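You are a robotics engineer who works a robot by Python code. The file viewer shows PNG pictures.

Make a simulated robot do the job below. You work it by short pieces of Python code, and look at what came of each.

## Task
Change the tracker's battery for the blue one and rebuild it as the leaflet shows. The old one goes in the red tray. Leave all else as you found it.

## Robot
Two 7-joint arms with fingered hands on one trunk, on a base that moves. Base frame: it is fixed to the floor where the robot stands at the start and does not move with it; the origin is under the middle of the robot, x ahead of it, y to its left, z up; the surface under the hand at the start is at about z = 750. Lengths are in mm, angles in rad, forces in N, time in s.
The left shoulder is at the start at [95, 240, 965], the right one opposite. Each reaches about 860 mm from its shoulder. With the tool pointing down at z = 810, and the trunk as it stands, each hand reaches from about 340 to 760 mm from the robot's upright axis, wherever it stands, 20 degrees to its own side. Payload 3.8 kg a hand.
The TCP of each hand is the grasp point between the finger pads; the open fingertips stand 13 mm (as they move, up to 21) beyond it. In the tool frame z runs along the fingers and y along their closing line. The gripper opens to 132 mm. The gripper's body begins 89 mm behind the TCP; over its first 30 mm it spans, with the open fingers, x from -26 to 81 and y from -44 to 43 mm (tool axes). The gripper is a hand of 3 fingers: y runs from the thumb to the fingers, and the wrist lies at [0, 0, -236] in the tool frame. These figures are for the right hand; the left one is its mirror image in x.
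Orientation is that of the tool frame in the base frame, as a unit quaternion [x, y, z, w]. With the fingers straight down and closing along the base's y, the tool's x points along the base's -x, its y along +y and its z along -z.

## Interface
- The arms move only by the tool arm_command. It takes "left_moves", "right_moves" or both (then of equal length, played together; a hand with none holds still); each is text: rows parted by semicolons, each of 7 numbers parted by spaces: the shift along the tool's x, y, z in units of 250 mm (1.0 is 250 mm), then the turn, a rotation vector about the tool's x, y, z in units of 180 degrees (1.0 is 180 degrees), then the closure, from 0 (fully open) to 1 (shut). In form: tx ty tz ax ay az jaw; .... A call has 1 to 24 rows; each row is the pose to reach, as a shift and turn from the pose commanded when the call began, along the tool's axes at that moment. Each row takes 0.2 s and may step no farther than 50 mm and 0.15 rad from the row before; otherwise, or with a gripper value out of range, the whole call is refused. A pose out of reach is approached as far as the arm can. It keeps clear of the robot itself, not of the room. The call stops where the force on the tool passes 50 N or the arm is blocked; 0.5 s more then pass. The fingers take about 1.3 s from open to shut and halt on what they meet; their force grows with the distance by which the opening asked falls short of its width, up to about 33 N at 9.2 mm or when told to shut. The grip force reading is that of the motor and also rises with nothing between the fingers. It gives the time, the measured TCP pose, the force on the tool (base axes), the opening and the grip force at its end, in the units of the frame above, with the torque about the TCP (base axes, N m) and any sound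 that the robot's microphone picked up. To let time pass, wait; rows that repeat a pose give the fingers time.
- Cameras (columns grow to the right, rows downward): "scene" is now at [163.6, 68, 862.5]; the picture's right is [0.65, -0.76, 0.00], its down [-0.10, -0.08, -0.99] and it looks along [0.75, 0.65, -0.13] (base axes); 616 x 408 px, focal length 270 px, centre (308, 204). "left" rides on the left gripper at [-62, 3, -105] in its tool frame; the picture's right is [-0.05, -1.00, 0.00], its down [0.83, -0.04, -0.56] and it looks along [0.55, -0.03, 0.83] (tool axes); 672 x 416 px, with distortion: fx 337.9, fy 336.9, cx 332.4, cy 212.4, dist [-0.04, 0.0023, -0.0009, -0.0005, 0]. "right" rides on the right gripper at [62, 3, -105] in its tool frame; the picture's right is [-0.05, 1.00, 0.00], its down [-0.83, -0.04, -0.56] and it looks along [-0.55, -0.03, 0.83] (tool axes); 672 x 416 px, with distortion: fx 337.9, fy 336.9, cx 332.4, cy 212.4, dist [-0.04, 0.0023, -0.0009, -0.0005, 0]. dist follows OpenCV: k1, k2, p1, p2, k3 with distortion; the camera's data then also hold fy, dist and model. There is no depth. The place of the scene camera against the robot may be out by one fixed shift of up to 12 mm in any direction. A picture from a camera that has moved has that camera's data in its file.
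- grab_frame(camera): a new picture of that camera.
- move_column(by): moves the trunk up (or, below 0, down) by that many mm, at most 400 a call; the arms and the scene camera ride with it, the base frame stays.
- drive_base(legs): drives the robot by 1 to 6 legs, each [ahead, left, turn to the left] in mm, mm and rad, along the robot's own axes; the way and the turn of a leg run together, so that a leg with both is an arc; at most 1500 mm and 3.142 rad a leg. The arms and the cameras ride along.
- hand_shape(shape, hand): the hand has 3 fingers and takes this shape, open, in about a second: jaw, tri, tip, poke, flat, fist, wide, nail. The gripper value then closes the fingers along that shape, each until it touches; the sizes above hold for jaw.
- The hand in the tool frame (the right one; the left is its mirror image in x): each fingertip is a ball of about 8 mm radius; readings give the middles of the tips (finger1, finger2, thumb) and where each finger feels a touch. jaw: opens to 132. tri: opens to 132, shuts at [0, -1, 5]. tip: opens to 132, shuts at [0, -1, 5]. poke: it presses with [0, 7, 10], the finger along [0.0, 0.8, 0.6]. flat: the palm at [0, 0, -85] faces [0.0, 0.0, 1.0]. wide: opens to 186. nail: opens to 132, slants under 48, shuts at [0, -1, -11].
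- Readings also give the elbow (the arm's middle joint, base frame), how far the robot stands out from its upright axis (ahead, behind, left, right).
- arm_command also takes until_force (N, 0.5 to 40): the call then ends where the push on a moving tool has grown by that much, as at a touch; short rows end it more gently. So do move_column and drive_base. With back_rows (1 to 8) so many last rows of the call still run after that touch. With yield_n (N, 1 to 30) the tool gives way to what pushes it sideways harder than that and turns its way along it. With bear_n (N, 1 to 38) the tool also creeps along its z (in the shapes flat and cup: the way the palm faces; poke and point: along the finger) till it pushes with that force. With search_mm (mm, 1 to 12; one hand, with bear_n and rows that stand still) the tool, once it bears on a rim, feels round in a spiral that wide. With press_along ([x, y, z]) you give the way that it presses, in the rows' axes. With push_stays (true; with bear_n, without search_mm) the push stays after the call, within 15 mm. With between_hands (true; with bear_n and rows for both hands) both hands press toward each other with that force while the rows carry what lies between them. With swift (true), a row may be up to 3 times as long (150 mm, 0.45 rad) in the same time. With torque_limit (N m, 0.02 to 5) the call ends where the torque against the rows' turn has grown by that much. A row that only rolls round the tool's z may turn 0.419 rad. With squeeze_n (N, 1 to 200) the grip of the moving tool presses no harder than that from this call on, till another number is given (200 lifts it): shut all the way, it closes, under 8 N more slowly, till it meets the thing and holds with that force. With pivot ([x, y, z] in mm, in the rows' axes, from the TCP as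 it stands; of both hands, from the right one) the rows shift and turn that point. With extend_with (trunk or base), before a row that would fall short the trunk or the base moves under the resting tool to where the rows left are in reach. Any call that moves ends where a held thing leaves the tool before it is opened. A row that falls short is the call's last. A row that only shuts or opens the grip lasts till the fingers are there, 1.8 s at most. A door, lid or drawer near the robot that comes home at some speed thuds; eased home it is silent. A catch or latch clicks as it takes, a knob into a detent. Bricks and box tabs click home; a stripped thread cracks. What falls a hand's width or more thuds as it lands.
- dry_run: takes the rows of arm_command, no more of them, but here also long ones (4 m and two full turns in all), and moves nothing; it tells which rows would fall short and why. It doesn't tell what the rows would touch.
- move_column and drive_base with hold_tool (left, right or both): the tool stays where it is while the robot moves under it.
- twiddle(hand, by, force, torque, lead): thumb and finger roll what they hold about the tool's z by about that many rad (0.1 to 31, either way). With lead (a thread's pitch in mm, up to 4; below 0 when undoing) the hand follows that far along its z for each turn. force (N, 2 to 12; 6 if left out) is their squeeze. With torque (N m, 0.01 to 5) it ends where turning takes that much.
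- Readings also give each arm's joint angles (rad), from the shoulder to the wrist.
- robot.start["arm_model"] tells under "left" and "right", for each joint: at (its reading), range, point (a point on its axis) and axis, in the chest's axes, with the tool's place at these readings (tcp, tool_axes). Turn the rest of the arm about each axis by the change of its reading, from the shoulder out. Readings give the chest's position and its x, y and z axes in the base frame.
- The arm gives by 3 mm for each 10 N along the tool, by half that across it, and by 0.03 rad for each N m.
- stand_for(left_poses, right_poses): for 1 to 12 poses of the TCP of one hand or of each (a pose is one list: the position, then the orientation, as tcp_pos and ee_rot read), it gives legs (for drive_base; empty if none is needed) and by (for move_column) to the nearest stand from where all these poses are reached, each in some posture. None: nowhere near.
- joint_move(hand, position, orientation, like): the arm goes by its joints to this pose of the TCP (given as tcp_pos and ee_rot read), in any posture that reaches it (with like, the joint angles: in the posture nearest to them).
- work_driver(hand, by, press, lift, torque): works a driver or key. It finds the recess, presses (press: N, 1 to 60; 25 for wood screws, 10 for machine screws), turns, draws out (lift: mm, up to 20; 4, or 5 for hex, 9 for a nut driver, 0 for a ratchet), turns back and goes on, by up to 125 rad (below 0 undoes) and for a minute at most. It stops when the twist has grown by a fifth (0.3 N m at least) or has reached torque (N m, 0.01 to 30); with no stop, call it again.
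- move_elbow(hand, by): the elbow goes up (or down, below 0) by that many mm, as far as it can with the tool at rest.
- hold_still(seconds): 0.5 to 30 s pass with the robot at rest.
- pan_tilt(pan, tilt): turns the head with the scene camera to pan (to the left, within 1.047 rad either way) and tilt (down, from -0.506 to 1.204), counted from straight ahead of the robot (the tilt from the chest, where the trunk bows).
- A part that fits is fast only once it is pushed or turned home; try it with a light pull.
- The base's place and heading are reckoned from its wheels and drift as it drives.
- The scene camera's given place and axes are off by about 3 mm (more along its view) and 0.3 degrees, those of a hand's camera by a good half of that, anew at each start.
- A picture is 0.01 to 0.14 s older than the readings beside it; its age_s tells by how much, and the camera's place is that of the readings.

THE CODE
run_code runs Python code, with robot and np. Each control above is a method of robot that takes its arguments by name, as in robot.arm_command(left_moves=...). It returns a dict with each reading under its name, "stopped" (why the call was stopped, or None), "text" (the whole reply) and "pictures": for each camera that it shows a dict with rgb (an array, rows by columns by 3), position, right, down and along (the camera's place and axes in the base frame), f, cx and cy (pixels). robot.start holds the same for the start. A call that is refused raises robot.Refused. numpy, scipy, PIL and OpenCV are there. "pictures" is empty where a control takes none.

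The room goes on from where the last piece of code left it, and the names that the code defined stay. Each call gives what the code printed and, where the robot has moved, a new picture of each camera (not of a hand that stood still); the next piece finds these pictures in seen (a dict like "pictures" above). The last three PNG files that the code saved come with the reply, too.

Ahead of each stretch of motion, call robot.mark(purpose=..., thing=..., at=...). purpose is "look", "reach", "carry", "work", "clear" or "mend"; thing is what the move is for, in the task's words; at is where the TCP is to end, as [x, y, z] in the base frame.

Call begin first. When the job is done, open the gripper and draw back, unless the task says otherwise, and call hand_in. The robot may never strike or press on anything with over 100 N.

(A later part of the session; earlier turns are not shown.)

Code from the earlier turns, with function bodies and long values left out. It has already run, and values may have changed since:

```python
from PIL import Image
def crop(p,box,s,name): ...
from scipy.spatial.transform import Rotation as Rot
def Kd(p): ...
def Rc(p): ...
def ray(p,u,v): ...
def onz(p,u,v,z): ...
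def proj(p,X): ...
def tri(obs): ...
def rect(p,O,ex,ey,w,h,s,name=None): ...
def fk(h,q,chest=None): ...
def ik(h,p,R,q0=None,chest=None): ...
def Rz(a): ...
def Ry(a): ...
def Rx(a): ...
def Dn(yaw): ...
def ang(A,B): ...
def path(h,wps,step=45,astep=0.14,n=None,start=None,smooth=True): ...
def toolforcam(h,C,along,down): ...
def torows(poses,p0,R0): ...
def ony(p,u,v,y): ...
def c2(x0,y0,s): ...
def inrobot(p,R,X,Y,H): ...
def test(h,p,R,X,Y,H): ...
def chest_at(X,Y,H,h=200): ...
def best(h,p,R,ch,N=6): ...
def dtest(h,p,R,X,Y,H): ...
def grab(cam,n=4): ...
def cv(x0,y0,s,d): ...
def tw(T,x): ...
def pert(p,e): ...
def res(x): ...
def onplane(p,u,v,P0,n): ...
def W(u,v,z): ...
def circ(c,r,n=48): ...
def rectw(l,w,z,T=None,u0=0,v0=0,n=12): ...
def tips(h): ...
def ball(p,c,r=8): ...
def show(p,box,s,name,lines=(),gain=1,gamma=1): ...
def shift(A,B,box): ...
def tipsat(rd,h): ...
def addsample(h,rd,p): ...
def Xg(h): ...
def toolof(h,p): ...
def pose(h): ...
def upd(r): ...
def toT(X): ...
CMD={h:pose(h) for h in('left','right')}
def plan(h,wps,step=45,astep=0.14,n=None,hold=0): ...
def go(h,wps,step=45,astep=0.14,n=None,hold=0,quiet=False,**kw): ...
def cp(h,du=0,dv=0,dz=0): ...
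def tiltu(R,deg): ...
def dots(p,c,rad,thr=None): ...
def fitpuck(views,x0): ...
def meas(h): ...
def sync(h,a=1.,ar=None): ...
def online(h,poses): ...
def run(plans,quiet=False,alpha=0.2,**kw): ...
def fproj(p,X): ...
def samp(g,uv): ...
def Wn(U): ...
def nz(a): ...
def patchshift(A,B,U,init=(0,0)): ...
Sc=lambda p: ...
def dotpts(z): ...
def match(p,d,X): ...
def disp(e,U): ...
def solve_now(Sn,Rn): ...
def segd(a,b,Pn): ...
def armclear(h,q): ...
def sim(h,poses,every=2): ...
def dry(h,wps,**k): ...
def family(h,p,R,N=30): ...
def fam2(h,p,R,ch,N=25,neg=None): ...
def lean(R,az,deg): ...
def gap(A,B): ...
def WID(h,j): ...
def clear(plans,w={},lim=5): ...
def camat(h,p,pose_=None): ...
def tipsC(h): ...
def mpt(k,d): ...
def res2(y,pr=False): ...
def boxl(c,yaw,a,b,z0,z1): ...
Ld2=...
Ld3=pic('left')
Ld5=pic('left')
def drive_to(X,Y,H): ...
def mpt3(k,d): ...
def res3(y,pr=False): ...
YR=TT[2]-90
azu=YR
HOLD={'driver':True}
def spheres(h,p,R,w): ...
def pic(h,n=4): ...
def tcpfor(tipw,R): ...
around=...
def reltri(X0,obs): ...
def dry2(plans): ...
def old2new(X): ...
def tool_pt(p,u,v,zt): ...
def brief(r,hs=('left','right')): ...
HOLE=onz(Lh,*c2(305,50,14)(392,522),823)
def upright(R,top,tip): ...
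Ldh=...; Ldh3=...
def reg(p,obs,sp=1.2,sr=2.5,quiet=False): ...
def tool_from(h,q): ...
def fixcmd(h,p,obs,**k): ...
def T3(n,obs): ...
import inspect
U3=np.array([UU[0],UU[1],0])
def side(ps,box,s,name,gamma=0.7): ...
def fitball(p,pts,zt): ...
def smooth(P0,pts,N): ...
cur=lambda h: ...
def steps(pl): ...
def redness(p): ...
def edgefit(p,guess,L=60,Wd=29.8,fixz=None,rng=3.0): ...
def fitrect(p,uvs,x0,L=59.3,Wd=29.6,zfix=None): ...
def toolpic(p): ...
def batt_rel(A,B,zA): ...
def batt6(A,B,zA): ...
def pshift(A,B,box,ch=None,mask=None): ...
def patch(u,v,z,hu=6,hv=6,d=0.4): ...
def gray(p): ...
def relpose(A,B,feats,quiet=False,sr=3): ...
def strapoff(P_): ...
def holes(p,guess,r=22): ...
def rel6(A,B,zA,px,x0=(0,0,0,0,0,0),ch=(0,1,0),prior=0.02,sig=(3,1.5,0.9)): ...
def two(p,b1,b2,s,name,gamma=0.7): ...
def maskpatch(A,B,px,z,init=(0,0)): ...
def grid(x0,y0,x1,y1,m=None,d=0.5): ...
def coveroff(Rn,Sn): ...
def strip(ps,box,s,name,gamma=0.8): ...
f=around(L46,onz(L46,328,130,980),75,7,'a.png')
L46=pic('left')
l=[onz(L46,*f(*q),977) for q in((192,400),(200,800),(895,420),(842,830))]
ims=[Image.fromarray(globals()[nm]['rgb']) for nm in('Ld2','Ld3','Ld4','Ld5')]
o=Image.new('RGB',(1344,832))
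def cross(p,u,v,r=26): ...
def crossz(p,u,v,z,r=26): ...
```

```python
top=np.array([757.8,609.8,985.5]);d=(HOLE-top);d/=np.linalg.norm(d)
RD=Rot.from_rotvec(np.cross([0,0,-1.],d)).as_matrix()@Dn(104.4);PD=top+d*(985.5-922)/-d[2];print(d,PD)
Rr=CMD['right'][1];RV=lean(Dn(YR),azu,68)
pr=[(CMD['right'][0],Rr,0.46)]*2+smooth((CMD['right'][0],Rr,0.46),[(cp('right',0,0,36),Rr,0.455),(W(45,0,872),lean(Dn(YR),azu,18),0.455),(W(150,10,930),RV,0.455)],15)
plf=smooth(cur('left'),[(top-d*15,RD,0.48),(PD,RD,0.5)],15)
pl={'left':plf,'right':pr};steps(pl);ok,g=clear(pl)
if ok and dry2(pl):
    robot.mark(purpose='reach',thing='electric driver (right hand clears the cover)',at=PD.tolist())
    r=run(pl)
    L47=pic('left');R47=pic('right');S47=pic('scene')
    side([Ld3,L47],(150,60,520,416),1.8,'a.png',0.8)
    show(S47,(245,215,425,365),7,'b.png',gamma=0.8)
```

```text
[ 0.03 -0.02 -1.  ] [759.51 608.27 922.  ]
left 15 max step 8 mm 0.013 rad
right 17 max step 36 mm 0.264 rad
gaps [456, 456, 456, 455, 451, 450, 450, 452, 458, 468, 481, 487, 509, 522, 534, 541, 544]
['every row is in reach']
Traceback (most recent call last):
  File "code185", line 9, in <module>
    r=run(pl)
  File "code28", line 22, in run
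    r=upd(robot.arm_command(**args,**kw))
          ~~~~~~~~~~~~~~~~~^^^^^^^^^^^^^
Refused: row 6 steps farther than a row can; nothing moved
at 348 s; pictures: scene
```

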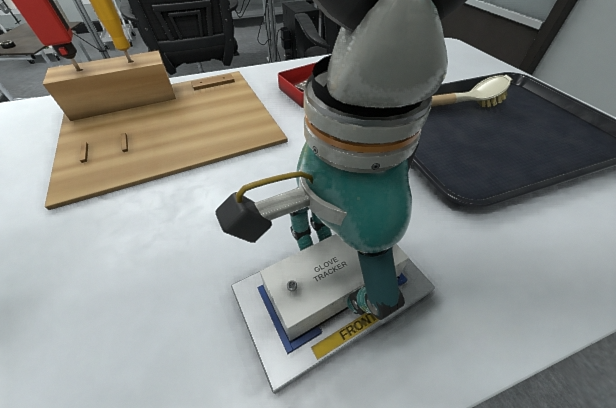

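```python
print(azu,YR,toT(CMD['right'][0]))
for p,R,j in pr: print(toT(p).round(1),R[:,2].round(2),round(np.degrees(ang(R,Rr)),1))
```

```text
-72.21846513246355 -72.21846513246355 [  0.65   0.69 800.84]
[  0.7   0.7 800.8] [ 0.  0. -1.] 0.0
[  0.7   0.7 800.8] [ 0.  0. -1.] 0.0
[  0.7   0.7 805.9] [ 0.  0. -1.] 0.0
[  0.7   0.7 821. ] [ 0.  0. -1.] 0.0
[  2.2   0.7 838.1] [ 0.01  0.01 -1.  ] 3.7
[  8.1   0.6 842.7] [ 0.02  0.05 -1.  ] 17.7
[ 14.4   0.5 847.8] [ 0.02  0.1  -0.99] 32.9
[ 20.8   0.4 852.8] [ 0.02  0.15 -0.99] 48.0
[ 27.1   0.3 857.8] [-0.    0.19 -0.98] 63.1
[ 33.5   0.2 862.9] [-0.03  0.22 -0.97] 78.2
[ 39.8   0.1 867.9] [-0.07  0.25 -0.97] 93.3
[ 50.8   0.5 875.2] [-0.12  0.31 -0.94] 106.1
[ 82.5   3.6 892.7] [-0.2   0.53 -0.83] 108.9
[111.9   6.4 909. ] [-0.25  0.7  -0.66] 112.7
[133.1   8.4 920.6] [-0.28  0.8  -0.52] 116.0
[145.8   9.6 927.7] [-0.3   0.85 -0.43] 118.3
[150.  10. 930.] [-0.3   0.87 -0.4 ] 119.1
at 348 s; pictures: none, as the robot has not moved
```

```python
print(Rr.round(3)); print(Dn(YR).round(3)); print(meas('right')[1].round(3)); print(CMD['left'][1].round(3),meas('left')[1].round(3))
```

```text
[[-0.3   0.95  0.  ]
 [ 0.95  0.3   0.  ]
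 [ 0.    0.   -1.  ]]
[[-0.85 -0.53 -0.01]
 [-0.53  0.85 -0.03]
 [ 0.03 -0.02 -1.  ]]
[[-0.3   0.95 -0.  ]
 [ 0.95  0.3   0.01]
 [ 0.01 -0.   -1.  ]]
[[ 0.25 -0.97  0.  ]
 [-0.97 -0.25 -0.  ]
 [ 0.   -0.   -1.  ]] [[ 0.25 -0.97  0.  ]
 [-0.97 -0.25 -0.01]
 [ 0.01 -0.   -1.  ]]
at 348 s; pictures: none, as the robot has not moved
```

```python
RD=np.diag([-1.,1.,-1.]);print(np.degrees(ang(Dn(YR),CMD['right'][1])))
import types,dis
def gl(code):
    s={i.argval for i in dis.get_instructions(code) if i.opname=='LOAD_GLOBAL'}
    for c in code.co_consts:
        if isinstance(c,types.CodeType): s|=gl(c)
    return s
use={}
for k,v in list(globals().items()):
    if isinstance(v,types.FunctionType) and v.__globals__ is globals():
        for n in gl(v.__code__):
            if n in globals() and not callable(globals()[n]) and not isinstance(globals()[n],types.ModuleType): use.setdefault(n,[]).append(k)
for n in sorted(use): print(n,use[n][:6])
```

```text
0.24203858865532848
A4 ['strapoff']
AM ['fk', 'ik', 'best', 'family', 'fam2']
Ar ['coveroff']
CAM ['upd', 'pose']
CAMT ['toolforcam', 'Xg']
CMD ['run', 'dry', 'sync', 'plan', 'cp', 'clear']
DM ['res2']
EC ['pic', 'tool_from']
FIX ['reg']
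HOLD ['spheres']
JAW ['path', 'run', 'clear', 'cur']
LEAF ['armclear', 'fam2']
La ['res2']
Lp0 ['res3']
PXC ['coveroff']
RD ['Dn']
RD_ ['fitpuck', 'dotpts']
RP ['coveroff']
Ra ['res2']
Rc3 ['coveroff']
Rcp0 ['coveroff']
Rpk0 ['solve_now']
S3 ['solve_now']
S3c ['solve_now']
SOFF ['pic']
SP ['coveroff']
SPT ['strapoff']
ST ['upd', 'fk', 'ik', 'inrobot', 'best', 'tips']
Sc2 ['coveroff']
Sc3 ['coveroff']
TIP ['tcpfor']
TR4 ['strapoff']
TT ['W', 'rectw', 'toT', 'cp', 'tiltu', 'Wn']
TTold ['old2new']
V ['res']
V2 ['res2', 'res3']
V3 ['res3']
XS ['addsample', 'Xg']
labS ['solve_now']
rng ['best', 'family', 'fam2']
robot ['upd', 'run', 'dry', 'test', 'dtest', 'grab']
txt ['solve_now']
x ['Sc']
at 348 s; pictures: none, as the robot has not moved
```

```python
def steps(pl):
    good=True
    for h,v in pl.items():
        P=[cur(h)]+list(v);a=max(np.linalg.norm(b[0]-a[0]) for a,b in zip(P,P[1:]));b=max(ang(a[1],b[1]) for a,b in zip(P,P[1:]));print(h,len(v),'max step %.0f mm %.3f rad'%(a,b),'total turn %.0f'%np.degrees(ang(P[0][1],P[-1][1])));good&=(a<49 and b<0.148)
    return good
RDRV=Rot.from_rotvec(np.cross([0,0,-1.],d)).as_matrix()@Dn(104.4)
Rr=CMD['right'][1];RV=lean(Dn(YR),azu,68)
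pr=[(CMD['right'][0],Rr,0.46)]*2+smooth((CMD['right'][0],Rr,0.46),[(cp('right',0,0,36),Rr,0.455),(W(45,0,872),lean(Dn(YR),azu,18),0.455),(W(150,10,930),RV,0.455)],15)
plf=smooth(cur('left'),[(top-d*15,RDRV,0.48),(PD,RDRV,0.5)],15)
pl={'left':plf,'right':pr};good=steps(pl);ok,g=clear(pl)
if good and ok and dry2(pl):
    robot.mark(purpose='reach',thing='electric driver (right hand clears the cover)',at=PD.tolist())
    r=run(pl)
    L47=pic('left');R47=pic('right');S47=pic('scene')
    side([Ld3,L47],(150,60,520,416),1.8,'a.png',0.8)
    show(S47,(245,215,425,365),7,'b.png',gamma=0.8)
```

```text
left 15 max step 8 mm 0.013 rad total turn 2
right 17 max step 19 mm 0.135 rad total turn 68
gaps [456, 456, 456, 455, 455, 450, 452, 457, 463, 471, 481, 489, 497, 505, 512, 516, 517]
['every row is in reach']
left cmd [-195.08  541.08  922.  ] meas-cmd [-0.56  0.57  0.89] deg 0.33
right cmd [150.  10. 930.] meas-cmd [ 0.69  0.25 -0.73] deg 0.41
t=351.9
 left p=[759.9 609.  922.9] uvz=[-195.64  541.65  922.89] z=[0.035, 0.022, -0.999] yaw=104.49 Fuvz=[ 0.54 -0.28  0.6 ] Tuvz=[ 0.02 -0.03 -0.02] w=66.1 ff=0.0 q=[ 1.2   1.13 -0.84  0.65 -1.74  1.54  0.5 ] tips=[[-12.5, 40.4, 5.5], [11.8, 41.1, 4.8], [0.8, -42.1, 4.1]]
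 right p=[359.6 116.9 929.3] uvz=[150.69  10.25 929.27] z=[-0.93, 0.001, -0.368] yaw=-72.21 Fuvz=[-0.45  0.25 -0.5 ] Tuvz=[ 0.03  0.02 -0.02] w=70.9 ff=0.1 q=[ 1.21  0.54 -0.99  0.86  2.33 -1.81 -0.26] tips=[[12.7, 42.5, 4.7], [-12.6, 42.4, 5.1], [-0.4, -45.3, 3.5]]
at 352 s; pictures: scene, right, left, a.png, b.png
```

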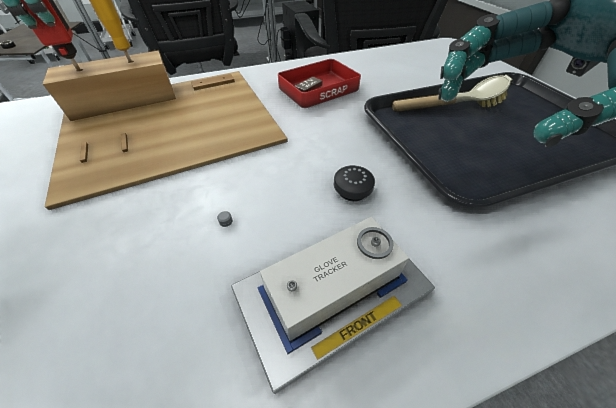

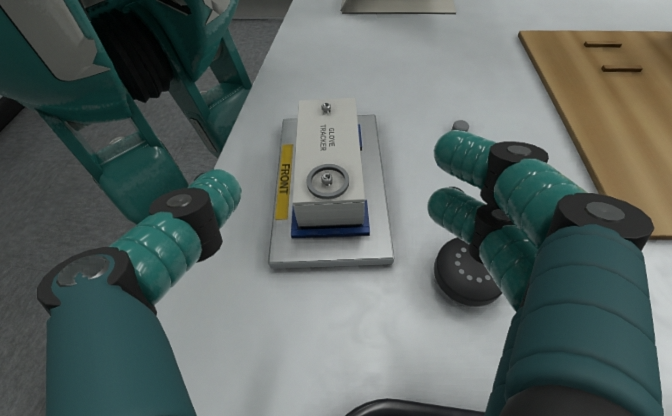

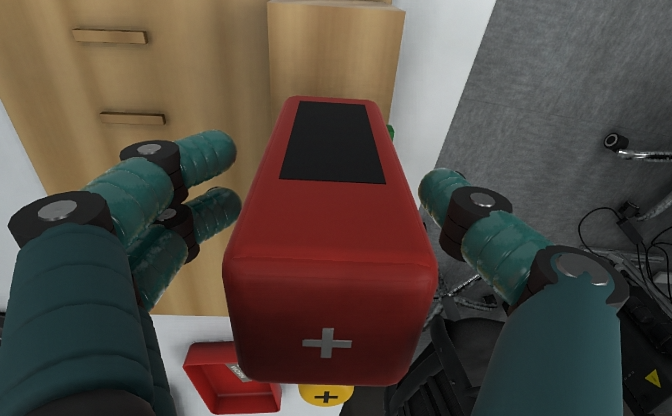

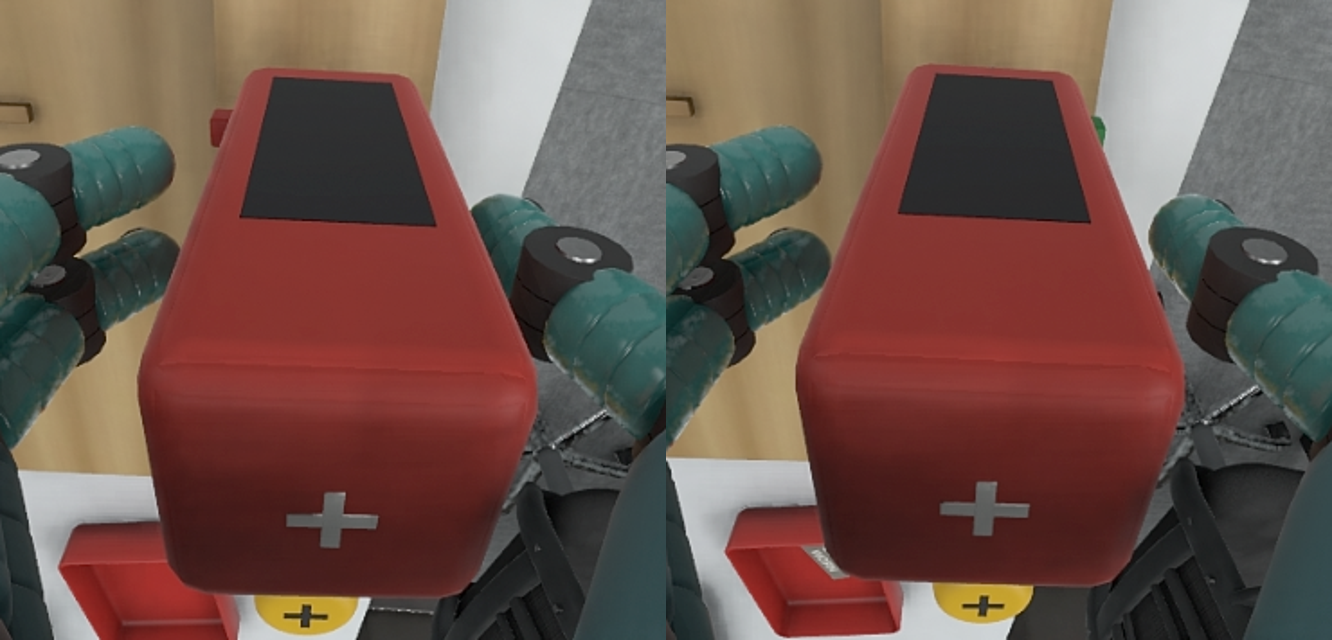

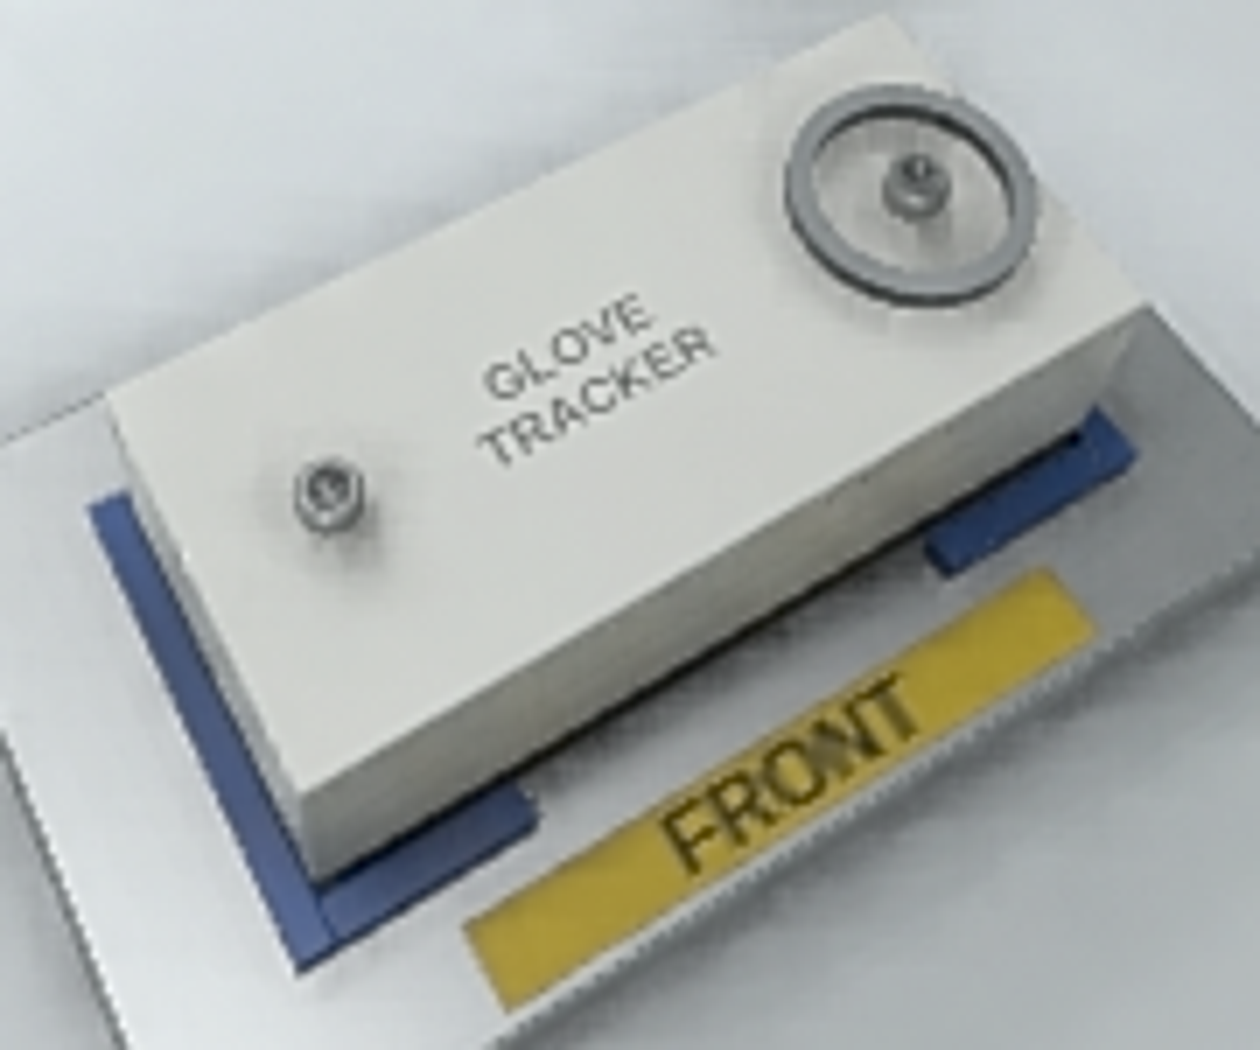

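```python
p=CMD['left'][0]+CMD['left'][1]@[0,0,1.0];Rl=CMD['left'][1]
r=run({'left':[(p,Rl,1.0)]*3},squeeze_n=200,alpha=0)
L48=pic('left');DRV_HOME2=CMD['left']
robot.mark(purpose='carry',thing='electric driver',at=W(-20,20,1020).tolist())
r=go('left',[(p-d*25,Rl,1.0),(p-d*45+[0,0,35],Rl,1.0)],step=14,alpha=0)
L49=pic('left');HOLD['driver']=True
side([Ld5,L49],(200,40,470,416),2.3,'a.png',0.8);side([Ld5,L49],(305,55,365,115),11,'b.png',0.8)
```

```text
left cmd [-195.16  541.21  921.18] meas-cmd [-0.12 -0.06  0.16] deg 0.35
t=352.9
 left p=[759.5 608.5 921.3] uvz=[-195.28  541.15  921.34] z=[0.036, 0.022, -0.999] yaw=104.59 Fuvz=[-0.16 -0.19 -0.12] Tuvz=[-0.02 -0.03 -0.01] w=43.3 ff=0.1 q=[ 1.19  1.13 -0.84  0.66 -1.73  1.54  0.51] tips=[[-12.0, 29.0, 4.7], [12.9, 30.2, 4.6], [0.4, -29.9, 4.1]]
  | left_touch: [-, -, [0.2, -22.3, 4.4]]
left cmd [-196.56  540.39 1001.15] meas-cmd [0.35 0.12 0.07] deg 0.35
t=354.6
 left p=[ 758.6  609.2 1001.2] uvz=[-196.21  540.5  1001.22] z=[0.036, 0.023, -0.999] yaw=104.54 Fuvz=[ 0.29 -0.09 -4.  ] Tuvz=[ 0.03 -0.01  0.  ] w=37.5 ff=32.9 q=[ 1.33  1.19 -0.85  0.67 -1.74  1.68  0.51] tips=[[-11.7, 25.3, 5.4], [12.4, 26.9, 4.8], [0.0, -26.1, 2.5]]
  | left_touch: [[-10.6, 20.6, 5.6], [11.6, 22.0, 5.0], [0.0, -20.3, 3.2]]
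at 355 s; pictures: scene, left, a.png, b.png
```

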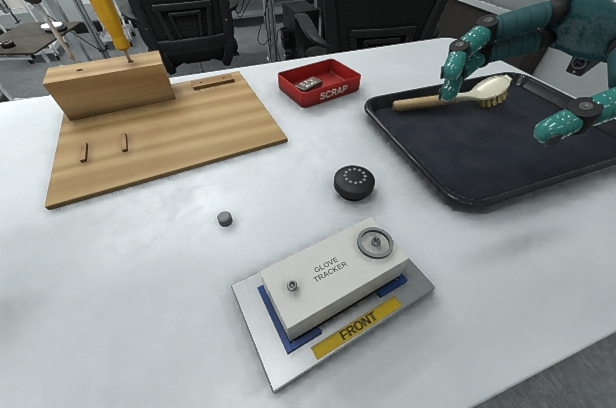

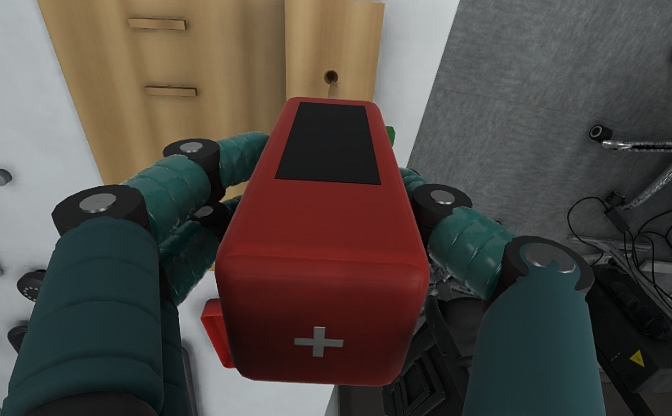

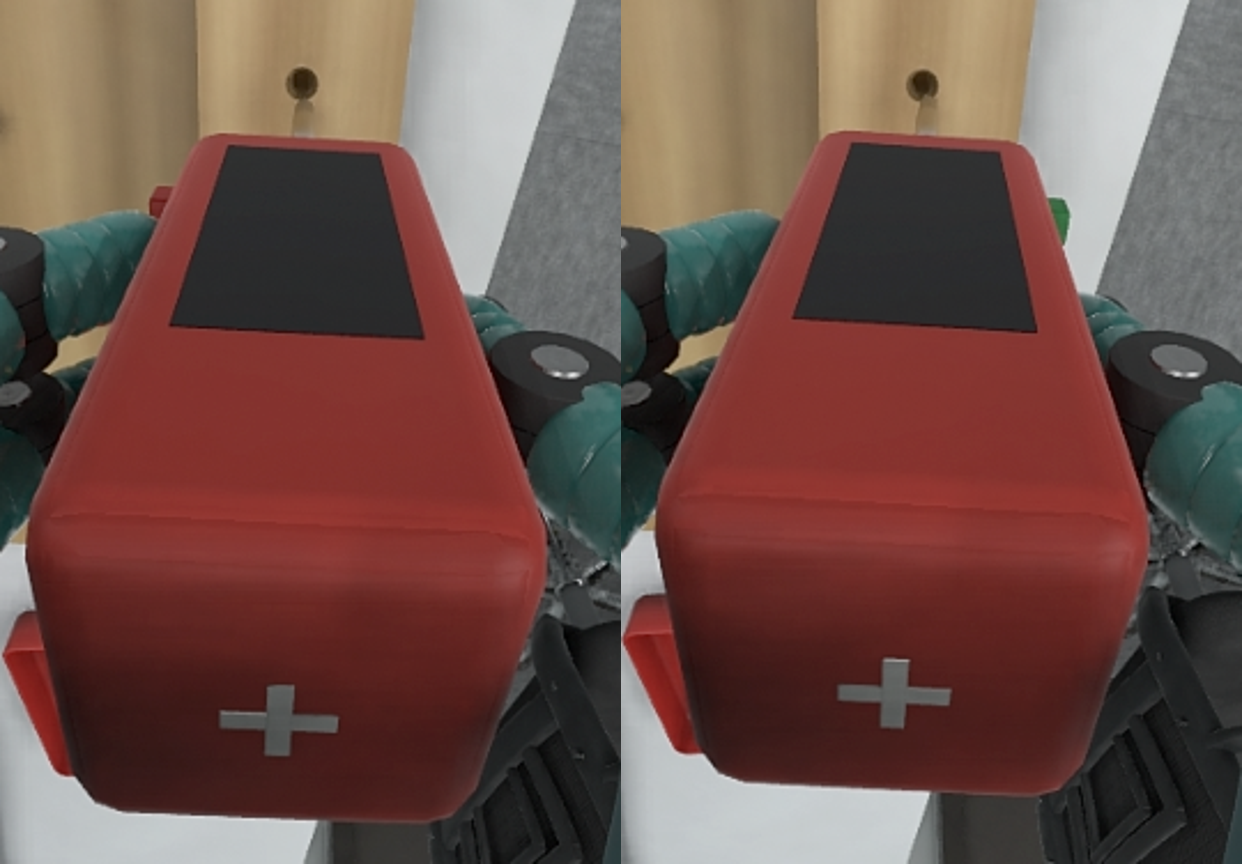

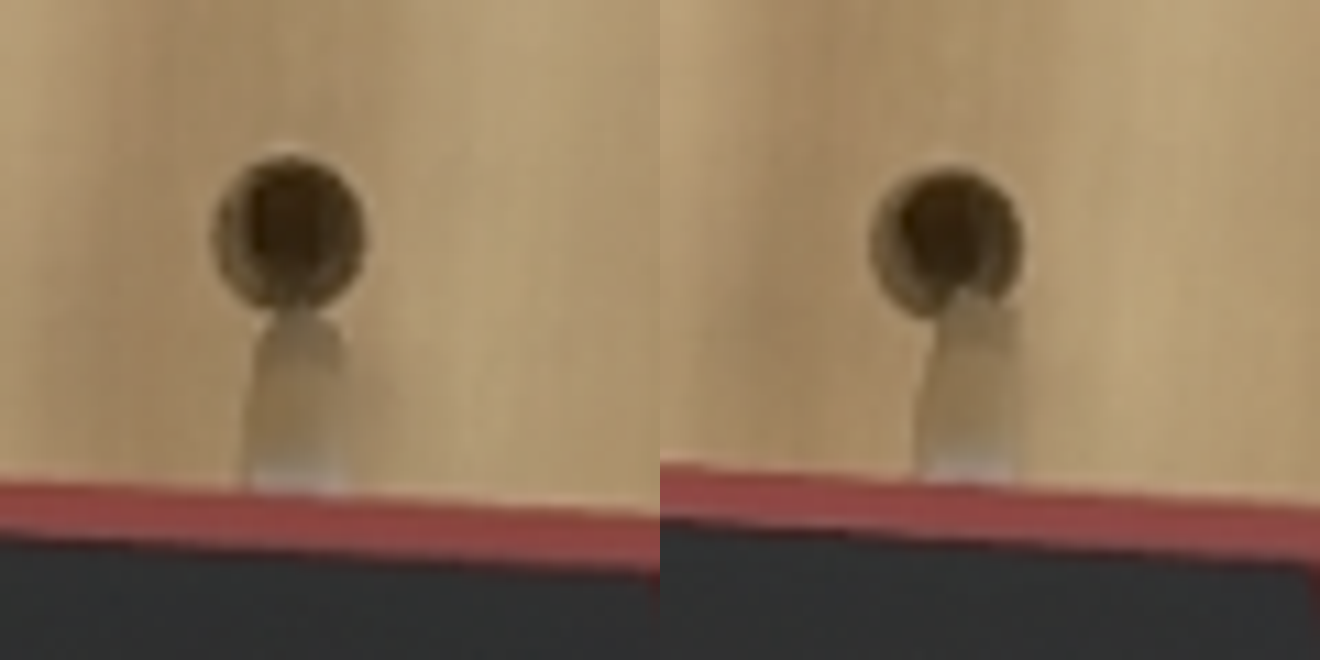

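```python
TIP=tool_pt(L49,333,81.6,159.8);TOP=tool_pt(L49,318.7,341.6,-61.7);print(TIP,TOP)
RW=upright(Dn(20),TOP,TIP)
PF=tcpfor(W(46,0,845),RW);print(toT(PF))
plf=smooth(cur('left'),[(CMD['left'][0]+[-25,-12,22],CMD['left'][1],1.),(W(-30,200,1030),Dn(55),1.),(PF+[0,0,12],RW,1.),(PF,RW,1.)],23)
bar=PF+RW@[TIP[0]*0.5+TOP[0]*0.5,-32+(TIP[1]+TOP[1])/2,54.3];print('bar end',toT(bar))
NAIL=np.array([15,44,14.5])
def pushpose(b,gap): return b+U3*gap-RV@NAIL
pr=[cur('right')]*8+smooth(cur('right'),[(pushpose(bar,45),RV,0.455)],12)
print(toT(pushpose(bar,45)))
pl={'left':plf,'right':pr};good=steps(pl);ok,g=clear(pl,{'left':40});sim('left',plf,4);print(dry2(pl))
for gp in(20,0,-12): clear({'left':[plf[-1]],'right':[(pushpose(bar,gp),RV,0.455)]},{'left':40})
print(ik('right',pushpose(bar,-12),RV),ik('left',tcpfor(W(-46,0,815),RW),RW,[1.2,0.8,-1,2.1,-1.8,1.7,0.9]))
```

```text
[ -2.67  -0.91 159.8 ] [  0.78   2.65 -61.7 ]
[  47.66   -0.12 1004.82]
bar end [ 77.89   1.15 950.02]
[141.95 -42.85 941.54]
left 23 max step 36 mm 0.101 rad total turn 84
right 20 max step 6 mm 0.000 rad total turn 0
gaps [530, 525, 517, 501, 477, 449, 419, 389, 359, 328, 297, 268, 238, 207, 177, 148, 121, 96, 79, 69, 64, 61, 59]
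0 [-196.  538. 1003.] e0.0 [ 1.32  1.2  -0.84  0.7  -1.74  1.69  0.53] elbow [ 458.  666. 1199.] leaflet 189
4 [-173.  476. 1024.] e0.0 [ 1.22  1.34 -0.79  1.15 -1.63  1.74  0.74] elbow [ 439.  711. 1202.] leaflet 190
8 [-108.  351. 1027.] e0.0 [ 1.19  1.33 -0.76  1.64 -1.55  1.77  0.88] elbow [ 438.  713. 1198.] leaflet 187
12 [ -42.  224. 1029.] e0.0 [ 1.3   1.14 -0.8   1.89 -1.52  1.83  0.98] elbow [ 462.  652. 1186.] leaflet 182
16 [  12.   92. 1023.] e0.0 [ 1.42  0.83 -0.89  2.   -1.52  1.86  1.01] elbow [ 474.  550. 1173.] leaflet 200
20 [  48.    0. 1017.] e0.0 [ 1.51  0.58 -0.96  1.95 -1.54  1.85  0.95] elbow [ 458.  463. 1170.] leaflet 232
22 [  48.   -0. 1005.] e0.0 [ 1.49  0.58 -0.98  1.96 -1.57  1.84  0.94] elbow [ 458.  465. 1163.] leaflet 228
['every row is in reach']
True
gaps [37]
gaps [18]
gaps [6]
(array([ 1.05,  0.74, -0.96,  1.44,  2.34, -1.56, -0.04]), np.float64(0.007840678346197037)) (array([ 1.34,  0.73, -0.96,  2.32, -1.57,  1.82,  1.1 ]), np.float64(0.0025971938737444234))
at 355 s; pictures: scene
```

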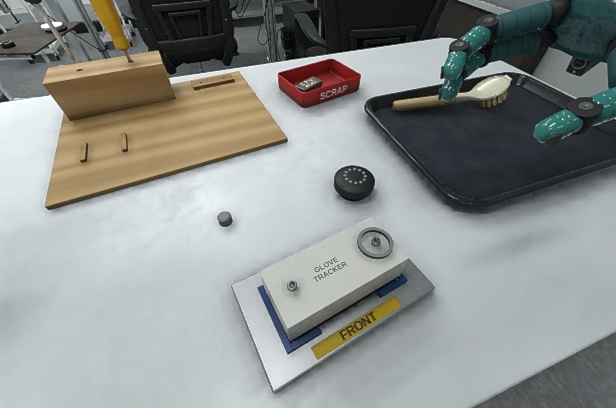

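```python
HOLD['driver']=False;ok2,g2_=clear({'left':[plf[-1]],'right':[(pushpose(bar,-14),RV,0.455)]},{'left':40});HOLD['driver']=True
if good and ok:
    robot.mark(purpose='carry',thing='electric driver',at=PF.tolist())
    r=run(pl)
    L50=pic('left');R50=pic('right');S50=pic('scene')
    Image.fromarray(np.clip(255*(R50['rgb']/255.)**0.8,0,255).astype(np.uint8)).resize((1344,832),Image.BICUBIC).save('a.png')
```

```text
gaps [28]
left cmd [  47.66   -0.12 1004.82] meas-cmd [-0.71 -1.18 -1.27] deg 0.21
right cmd [141.95 -42.85 941.54] meas-cmd [ 1.78  0.03 -0.18] deg 0.40
t=359.6
 left p=[ 317.   212.2 1003.5] uvz=[  46.95   -1.3  1003.55] z=[-0.012, -0.015, -1.0] yaw=19.96 Fuvz=[ 0.35  0.1  -3.  ] Tuvz=[0.01 0.02 0.01] w=37.6 ff=32.8 q=[ 1.58  0.63 -1.09  1.97 -1.51  1.72  0.95] tips=[[-11.7, 25.3, 5.4], [12.1, 25.3, 5.1], [0.0, -26.1, 2.5]]
 right p=[307.  107.3 941.4] uvz=[143.73 -42.82 941.36] z=[-0.93, 0.0, -0.368] yaw=-72.30 Fuvz=[-0.07  0.44  0.2 ] Tuvz=[ 0.02 -0.02 -0.01] w=70.9 ff=0.0 q=[ 1.11  0.74 -0.98  1.2   2.38 -1.71 -0.17] tips=[[12.7, 42.5, 4.7], [-12.6, 42.4, 5.1], [-0.4, -45.3, 3.5]]
  | left_touch: [[-10.4, 21.1, 4.6], [12.9, 21.5, 4.7], [-0.5, -20.9, 2.7]]
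at 360 s; pictures: scene, right, left, a.png
```

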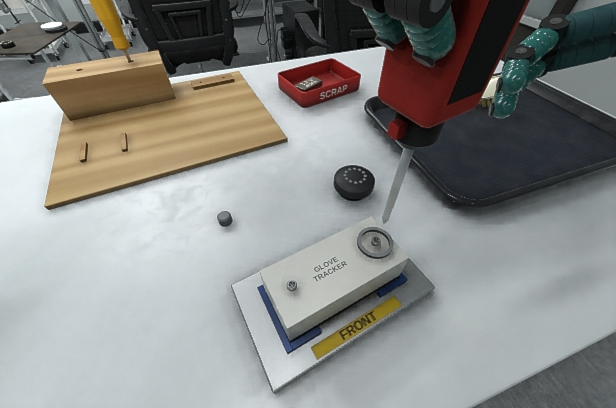

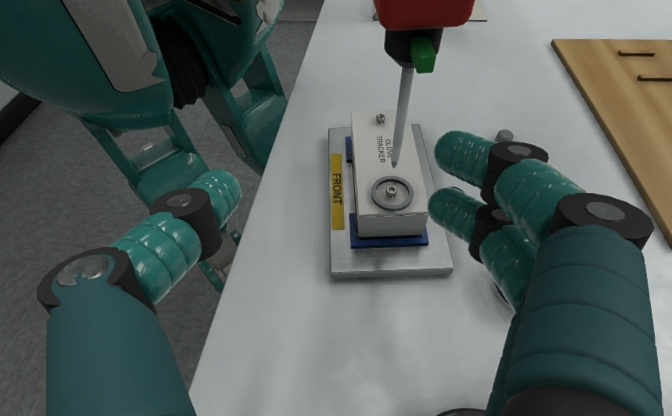

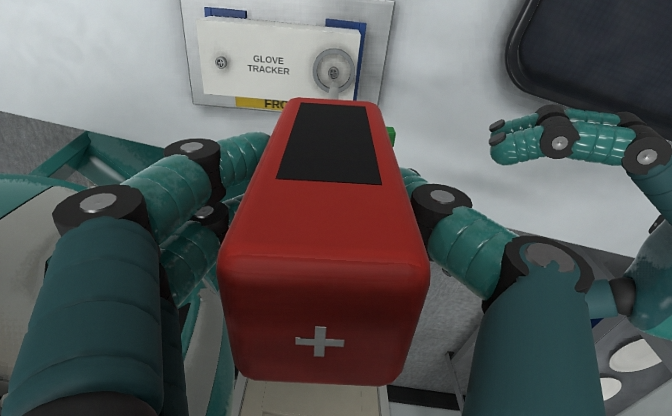

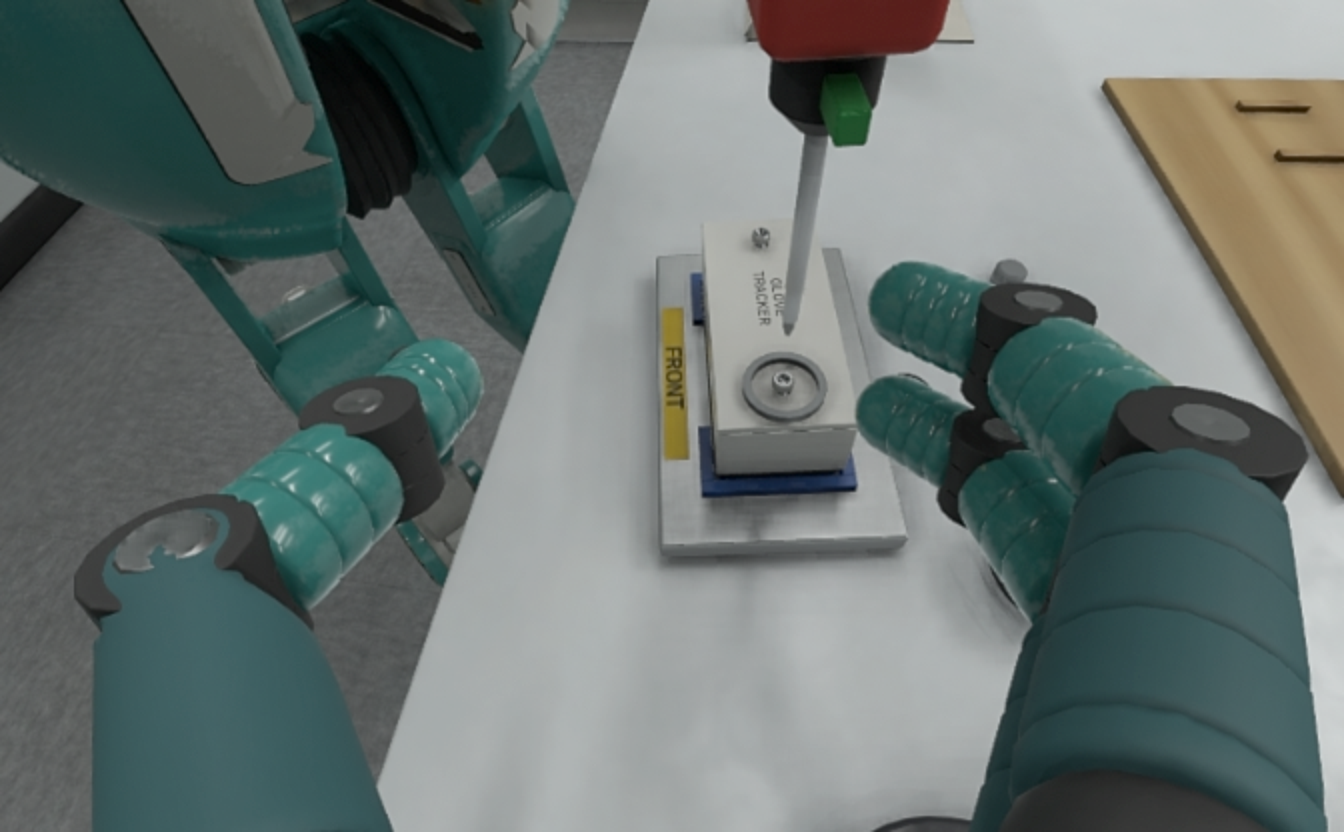

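```python
show(L50,(370,105,550,180),7,'a.png',[[bar],[CMD['right'][0]+CMD['right'][1]@NAIL],ball(L50,tipsC('right')[0])],gamma=0.7)
show(R50,(390,20,510,190),6,'b.png',[[bar],[CMD['right'][0]+CMD['right'][1]@NAIL],ball(R50,tipsC('right')[0])],gamma=0.7)
```

```text
at 360 s; pictures: a.png, b.png
```

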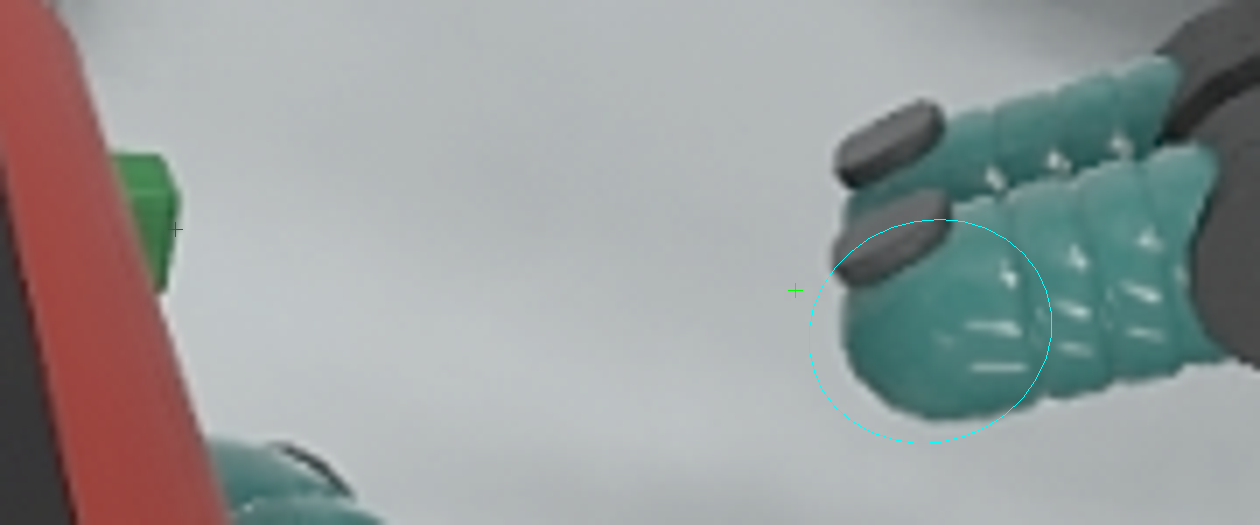

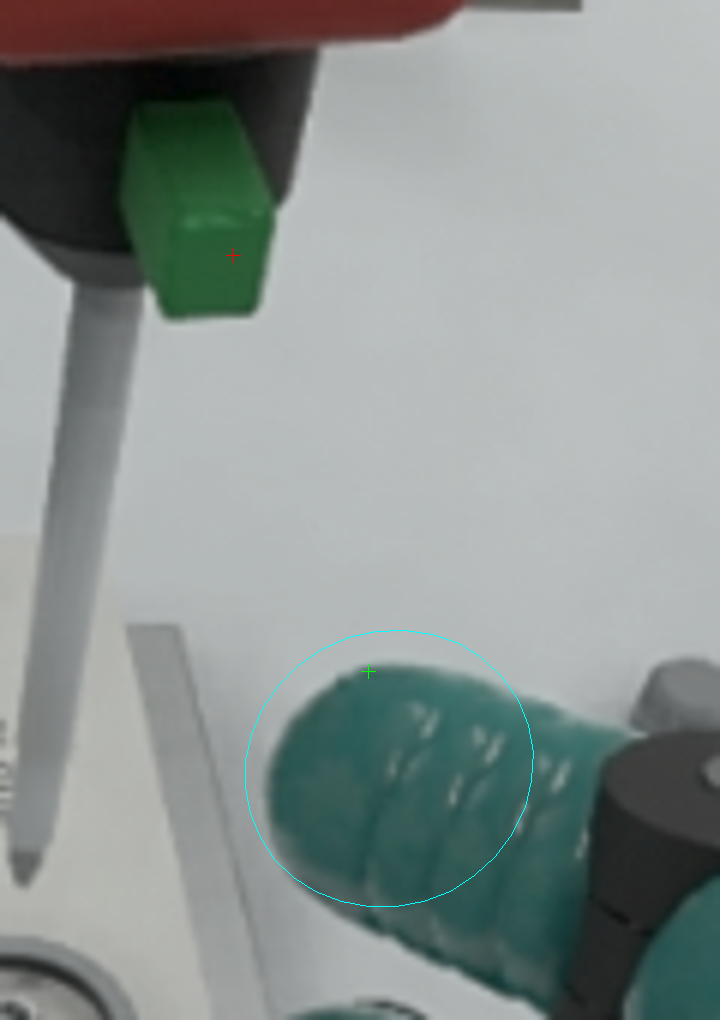

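```python
fa=c2(370,105,7);fb=c2(390,20,6)
c1,e=tri([(L50,*fa(179,196)),(R50,*fb(276,208))]);print('top +v corner',toT(c1),e)
for uv in((176,215),(166,319),(258,316)): print(toT(onplane(R50,*fb(*uv),c1,U3)))
be=np.mean([onplane(R50,*fb(*uv),c1,U3) for uv in((176,215),(166,319),(258,316),(276,208))],0);print('bar end centre',toT(be))
bc,e=tri([(L50,*fa(945,318)),(R50,*fb(392,785))]);print('ball',toT(bc),e,'model',toT(tipsC('right')[0]))
print('nail tip',toT(onz(L50,*fa(838,255),toT(bc)[2]-1)))
```

```text
top +v corner [ 76.87   4.34 952.9 ] [array([-0.4,  0.7]), array([0.8, 0.3])]
[ 76.87  -3.39 952.88]
[ 76.87  -2.81 944.23]
[ 76.87   4.32 944.13]
bar end centre [ 76.87   0.52 948.58]
ball [134.13   0.29 951.02] [array([-0.6,  0.6]), array([1.1, 0.4])] model [133.21  -0.34 951.53]
nail tip [125.38   4.15 950.02]
at 360 s; pictures: none, as the robot has not moved
```

```python
Rr=CMD['right'][1]
robot.mark(purpose='work',thing="electric driver's direction bar",at=cp('right',-61,-1.6,-2.3).tolist())
r=run({'right':smooth(cur('right'),[(cp('right',-44,-1.6,-2.3),Rr,0.455)],4)},alpha=0,quiet=True)
r=go('right',[(cp('right',-18.5,0,0),Rr,0.455)],step=2.5,alpha=0,until_force=8)
print([l for l in r['text'].split('\n') if 'sound' in l or 'click' in l])
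L51=pic('left');R51=pic('right');S51=pic('scene')
side([L50,L51],(250,95,500,200),5,'a.png',0.7);side([S50,S51],(360,60,500,180),4.5,'b.png',0.7)
```

```text
right cmd [ 79.81 -44.44 939.2 ] meas-cmd [ 3.21 -1.04 -0.82] deg 0.38
t=362.8
 right p=[285.9 164.3 938.4] uvz=[ 83.02 -45.49 938.39] z=[-0.929, 0.004, -0.369] yaw=-72.76 Fuvz=[ 3.26 -0.63  0.  ] Tuvz=[-0.03  0.03 -0.13] w=71.3 ff=0.1 q=[ 1.04  0.75 -0.98  1.45  2.35 -1.54 -0.05] tips=[[11.8, 44.0, 4.9], [-12.6, 42.4, 5.1], [-0.4, -45.3, 3.5]]
  | left_touch: [[-10.0, 21.4, 5.0], [11.4, 21.2, 5.2], [0.2, -20.4, 4.0]]
  | right_touch: [[16.2, 46.5, 13.9], -, -]
  | heard: click
['heard: click']
at 363 s; pictures: scene, right, a.png, b.png
```

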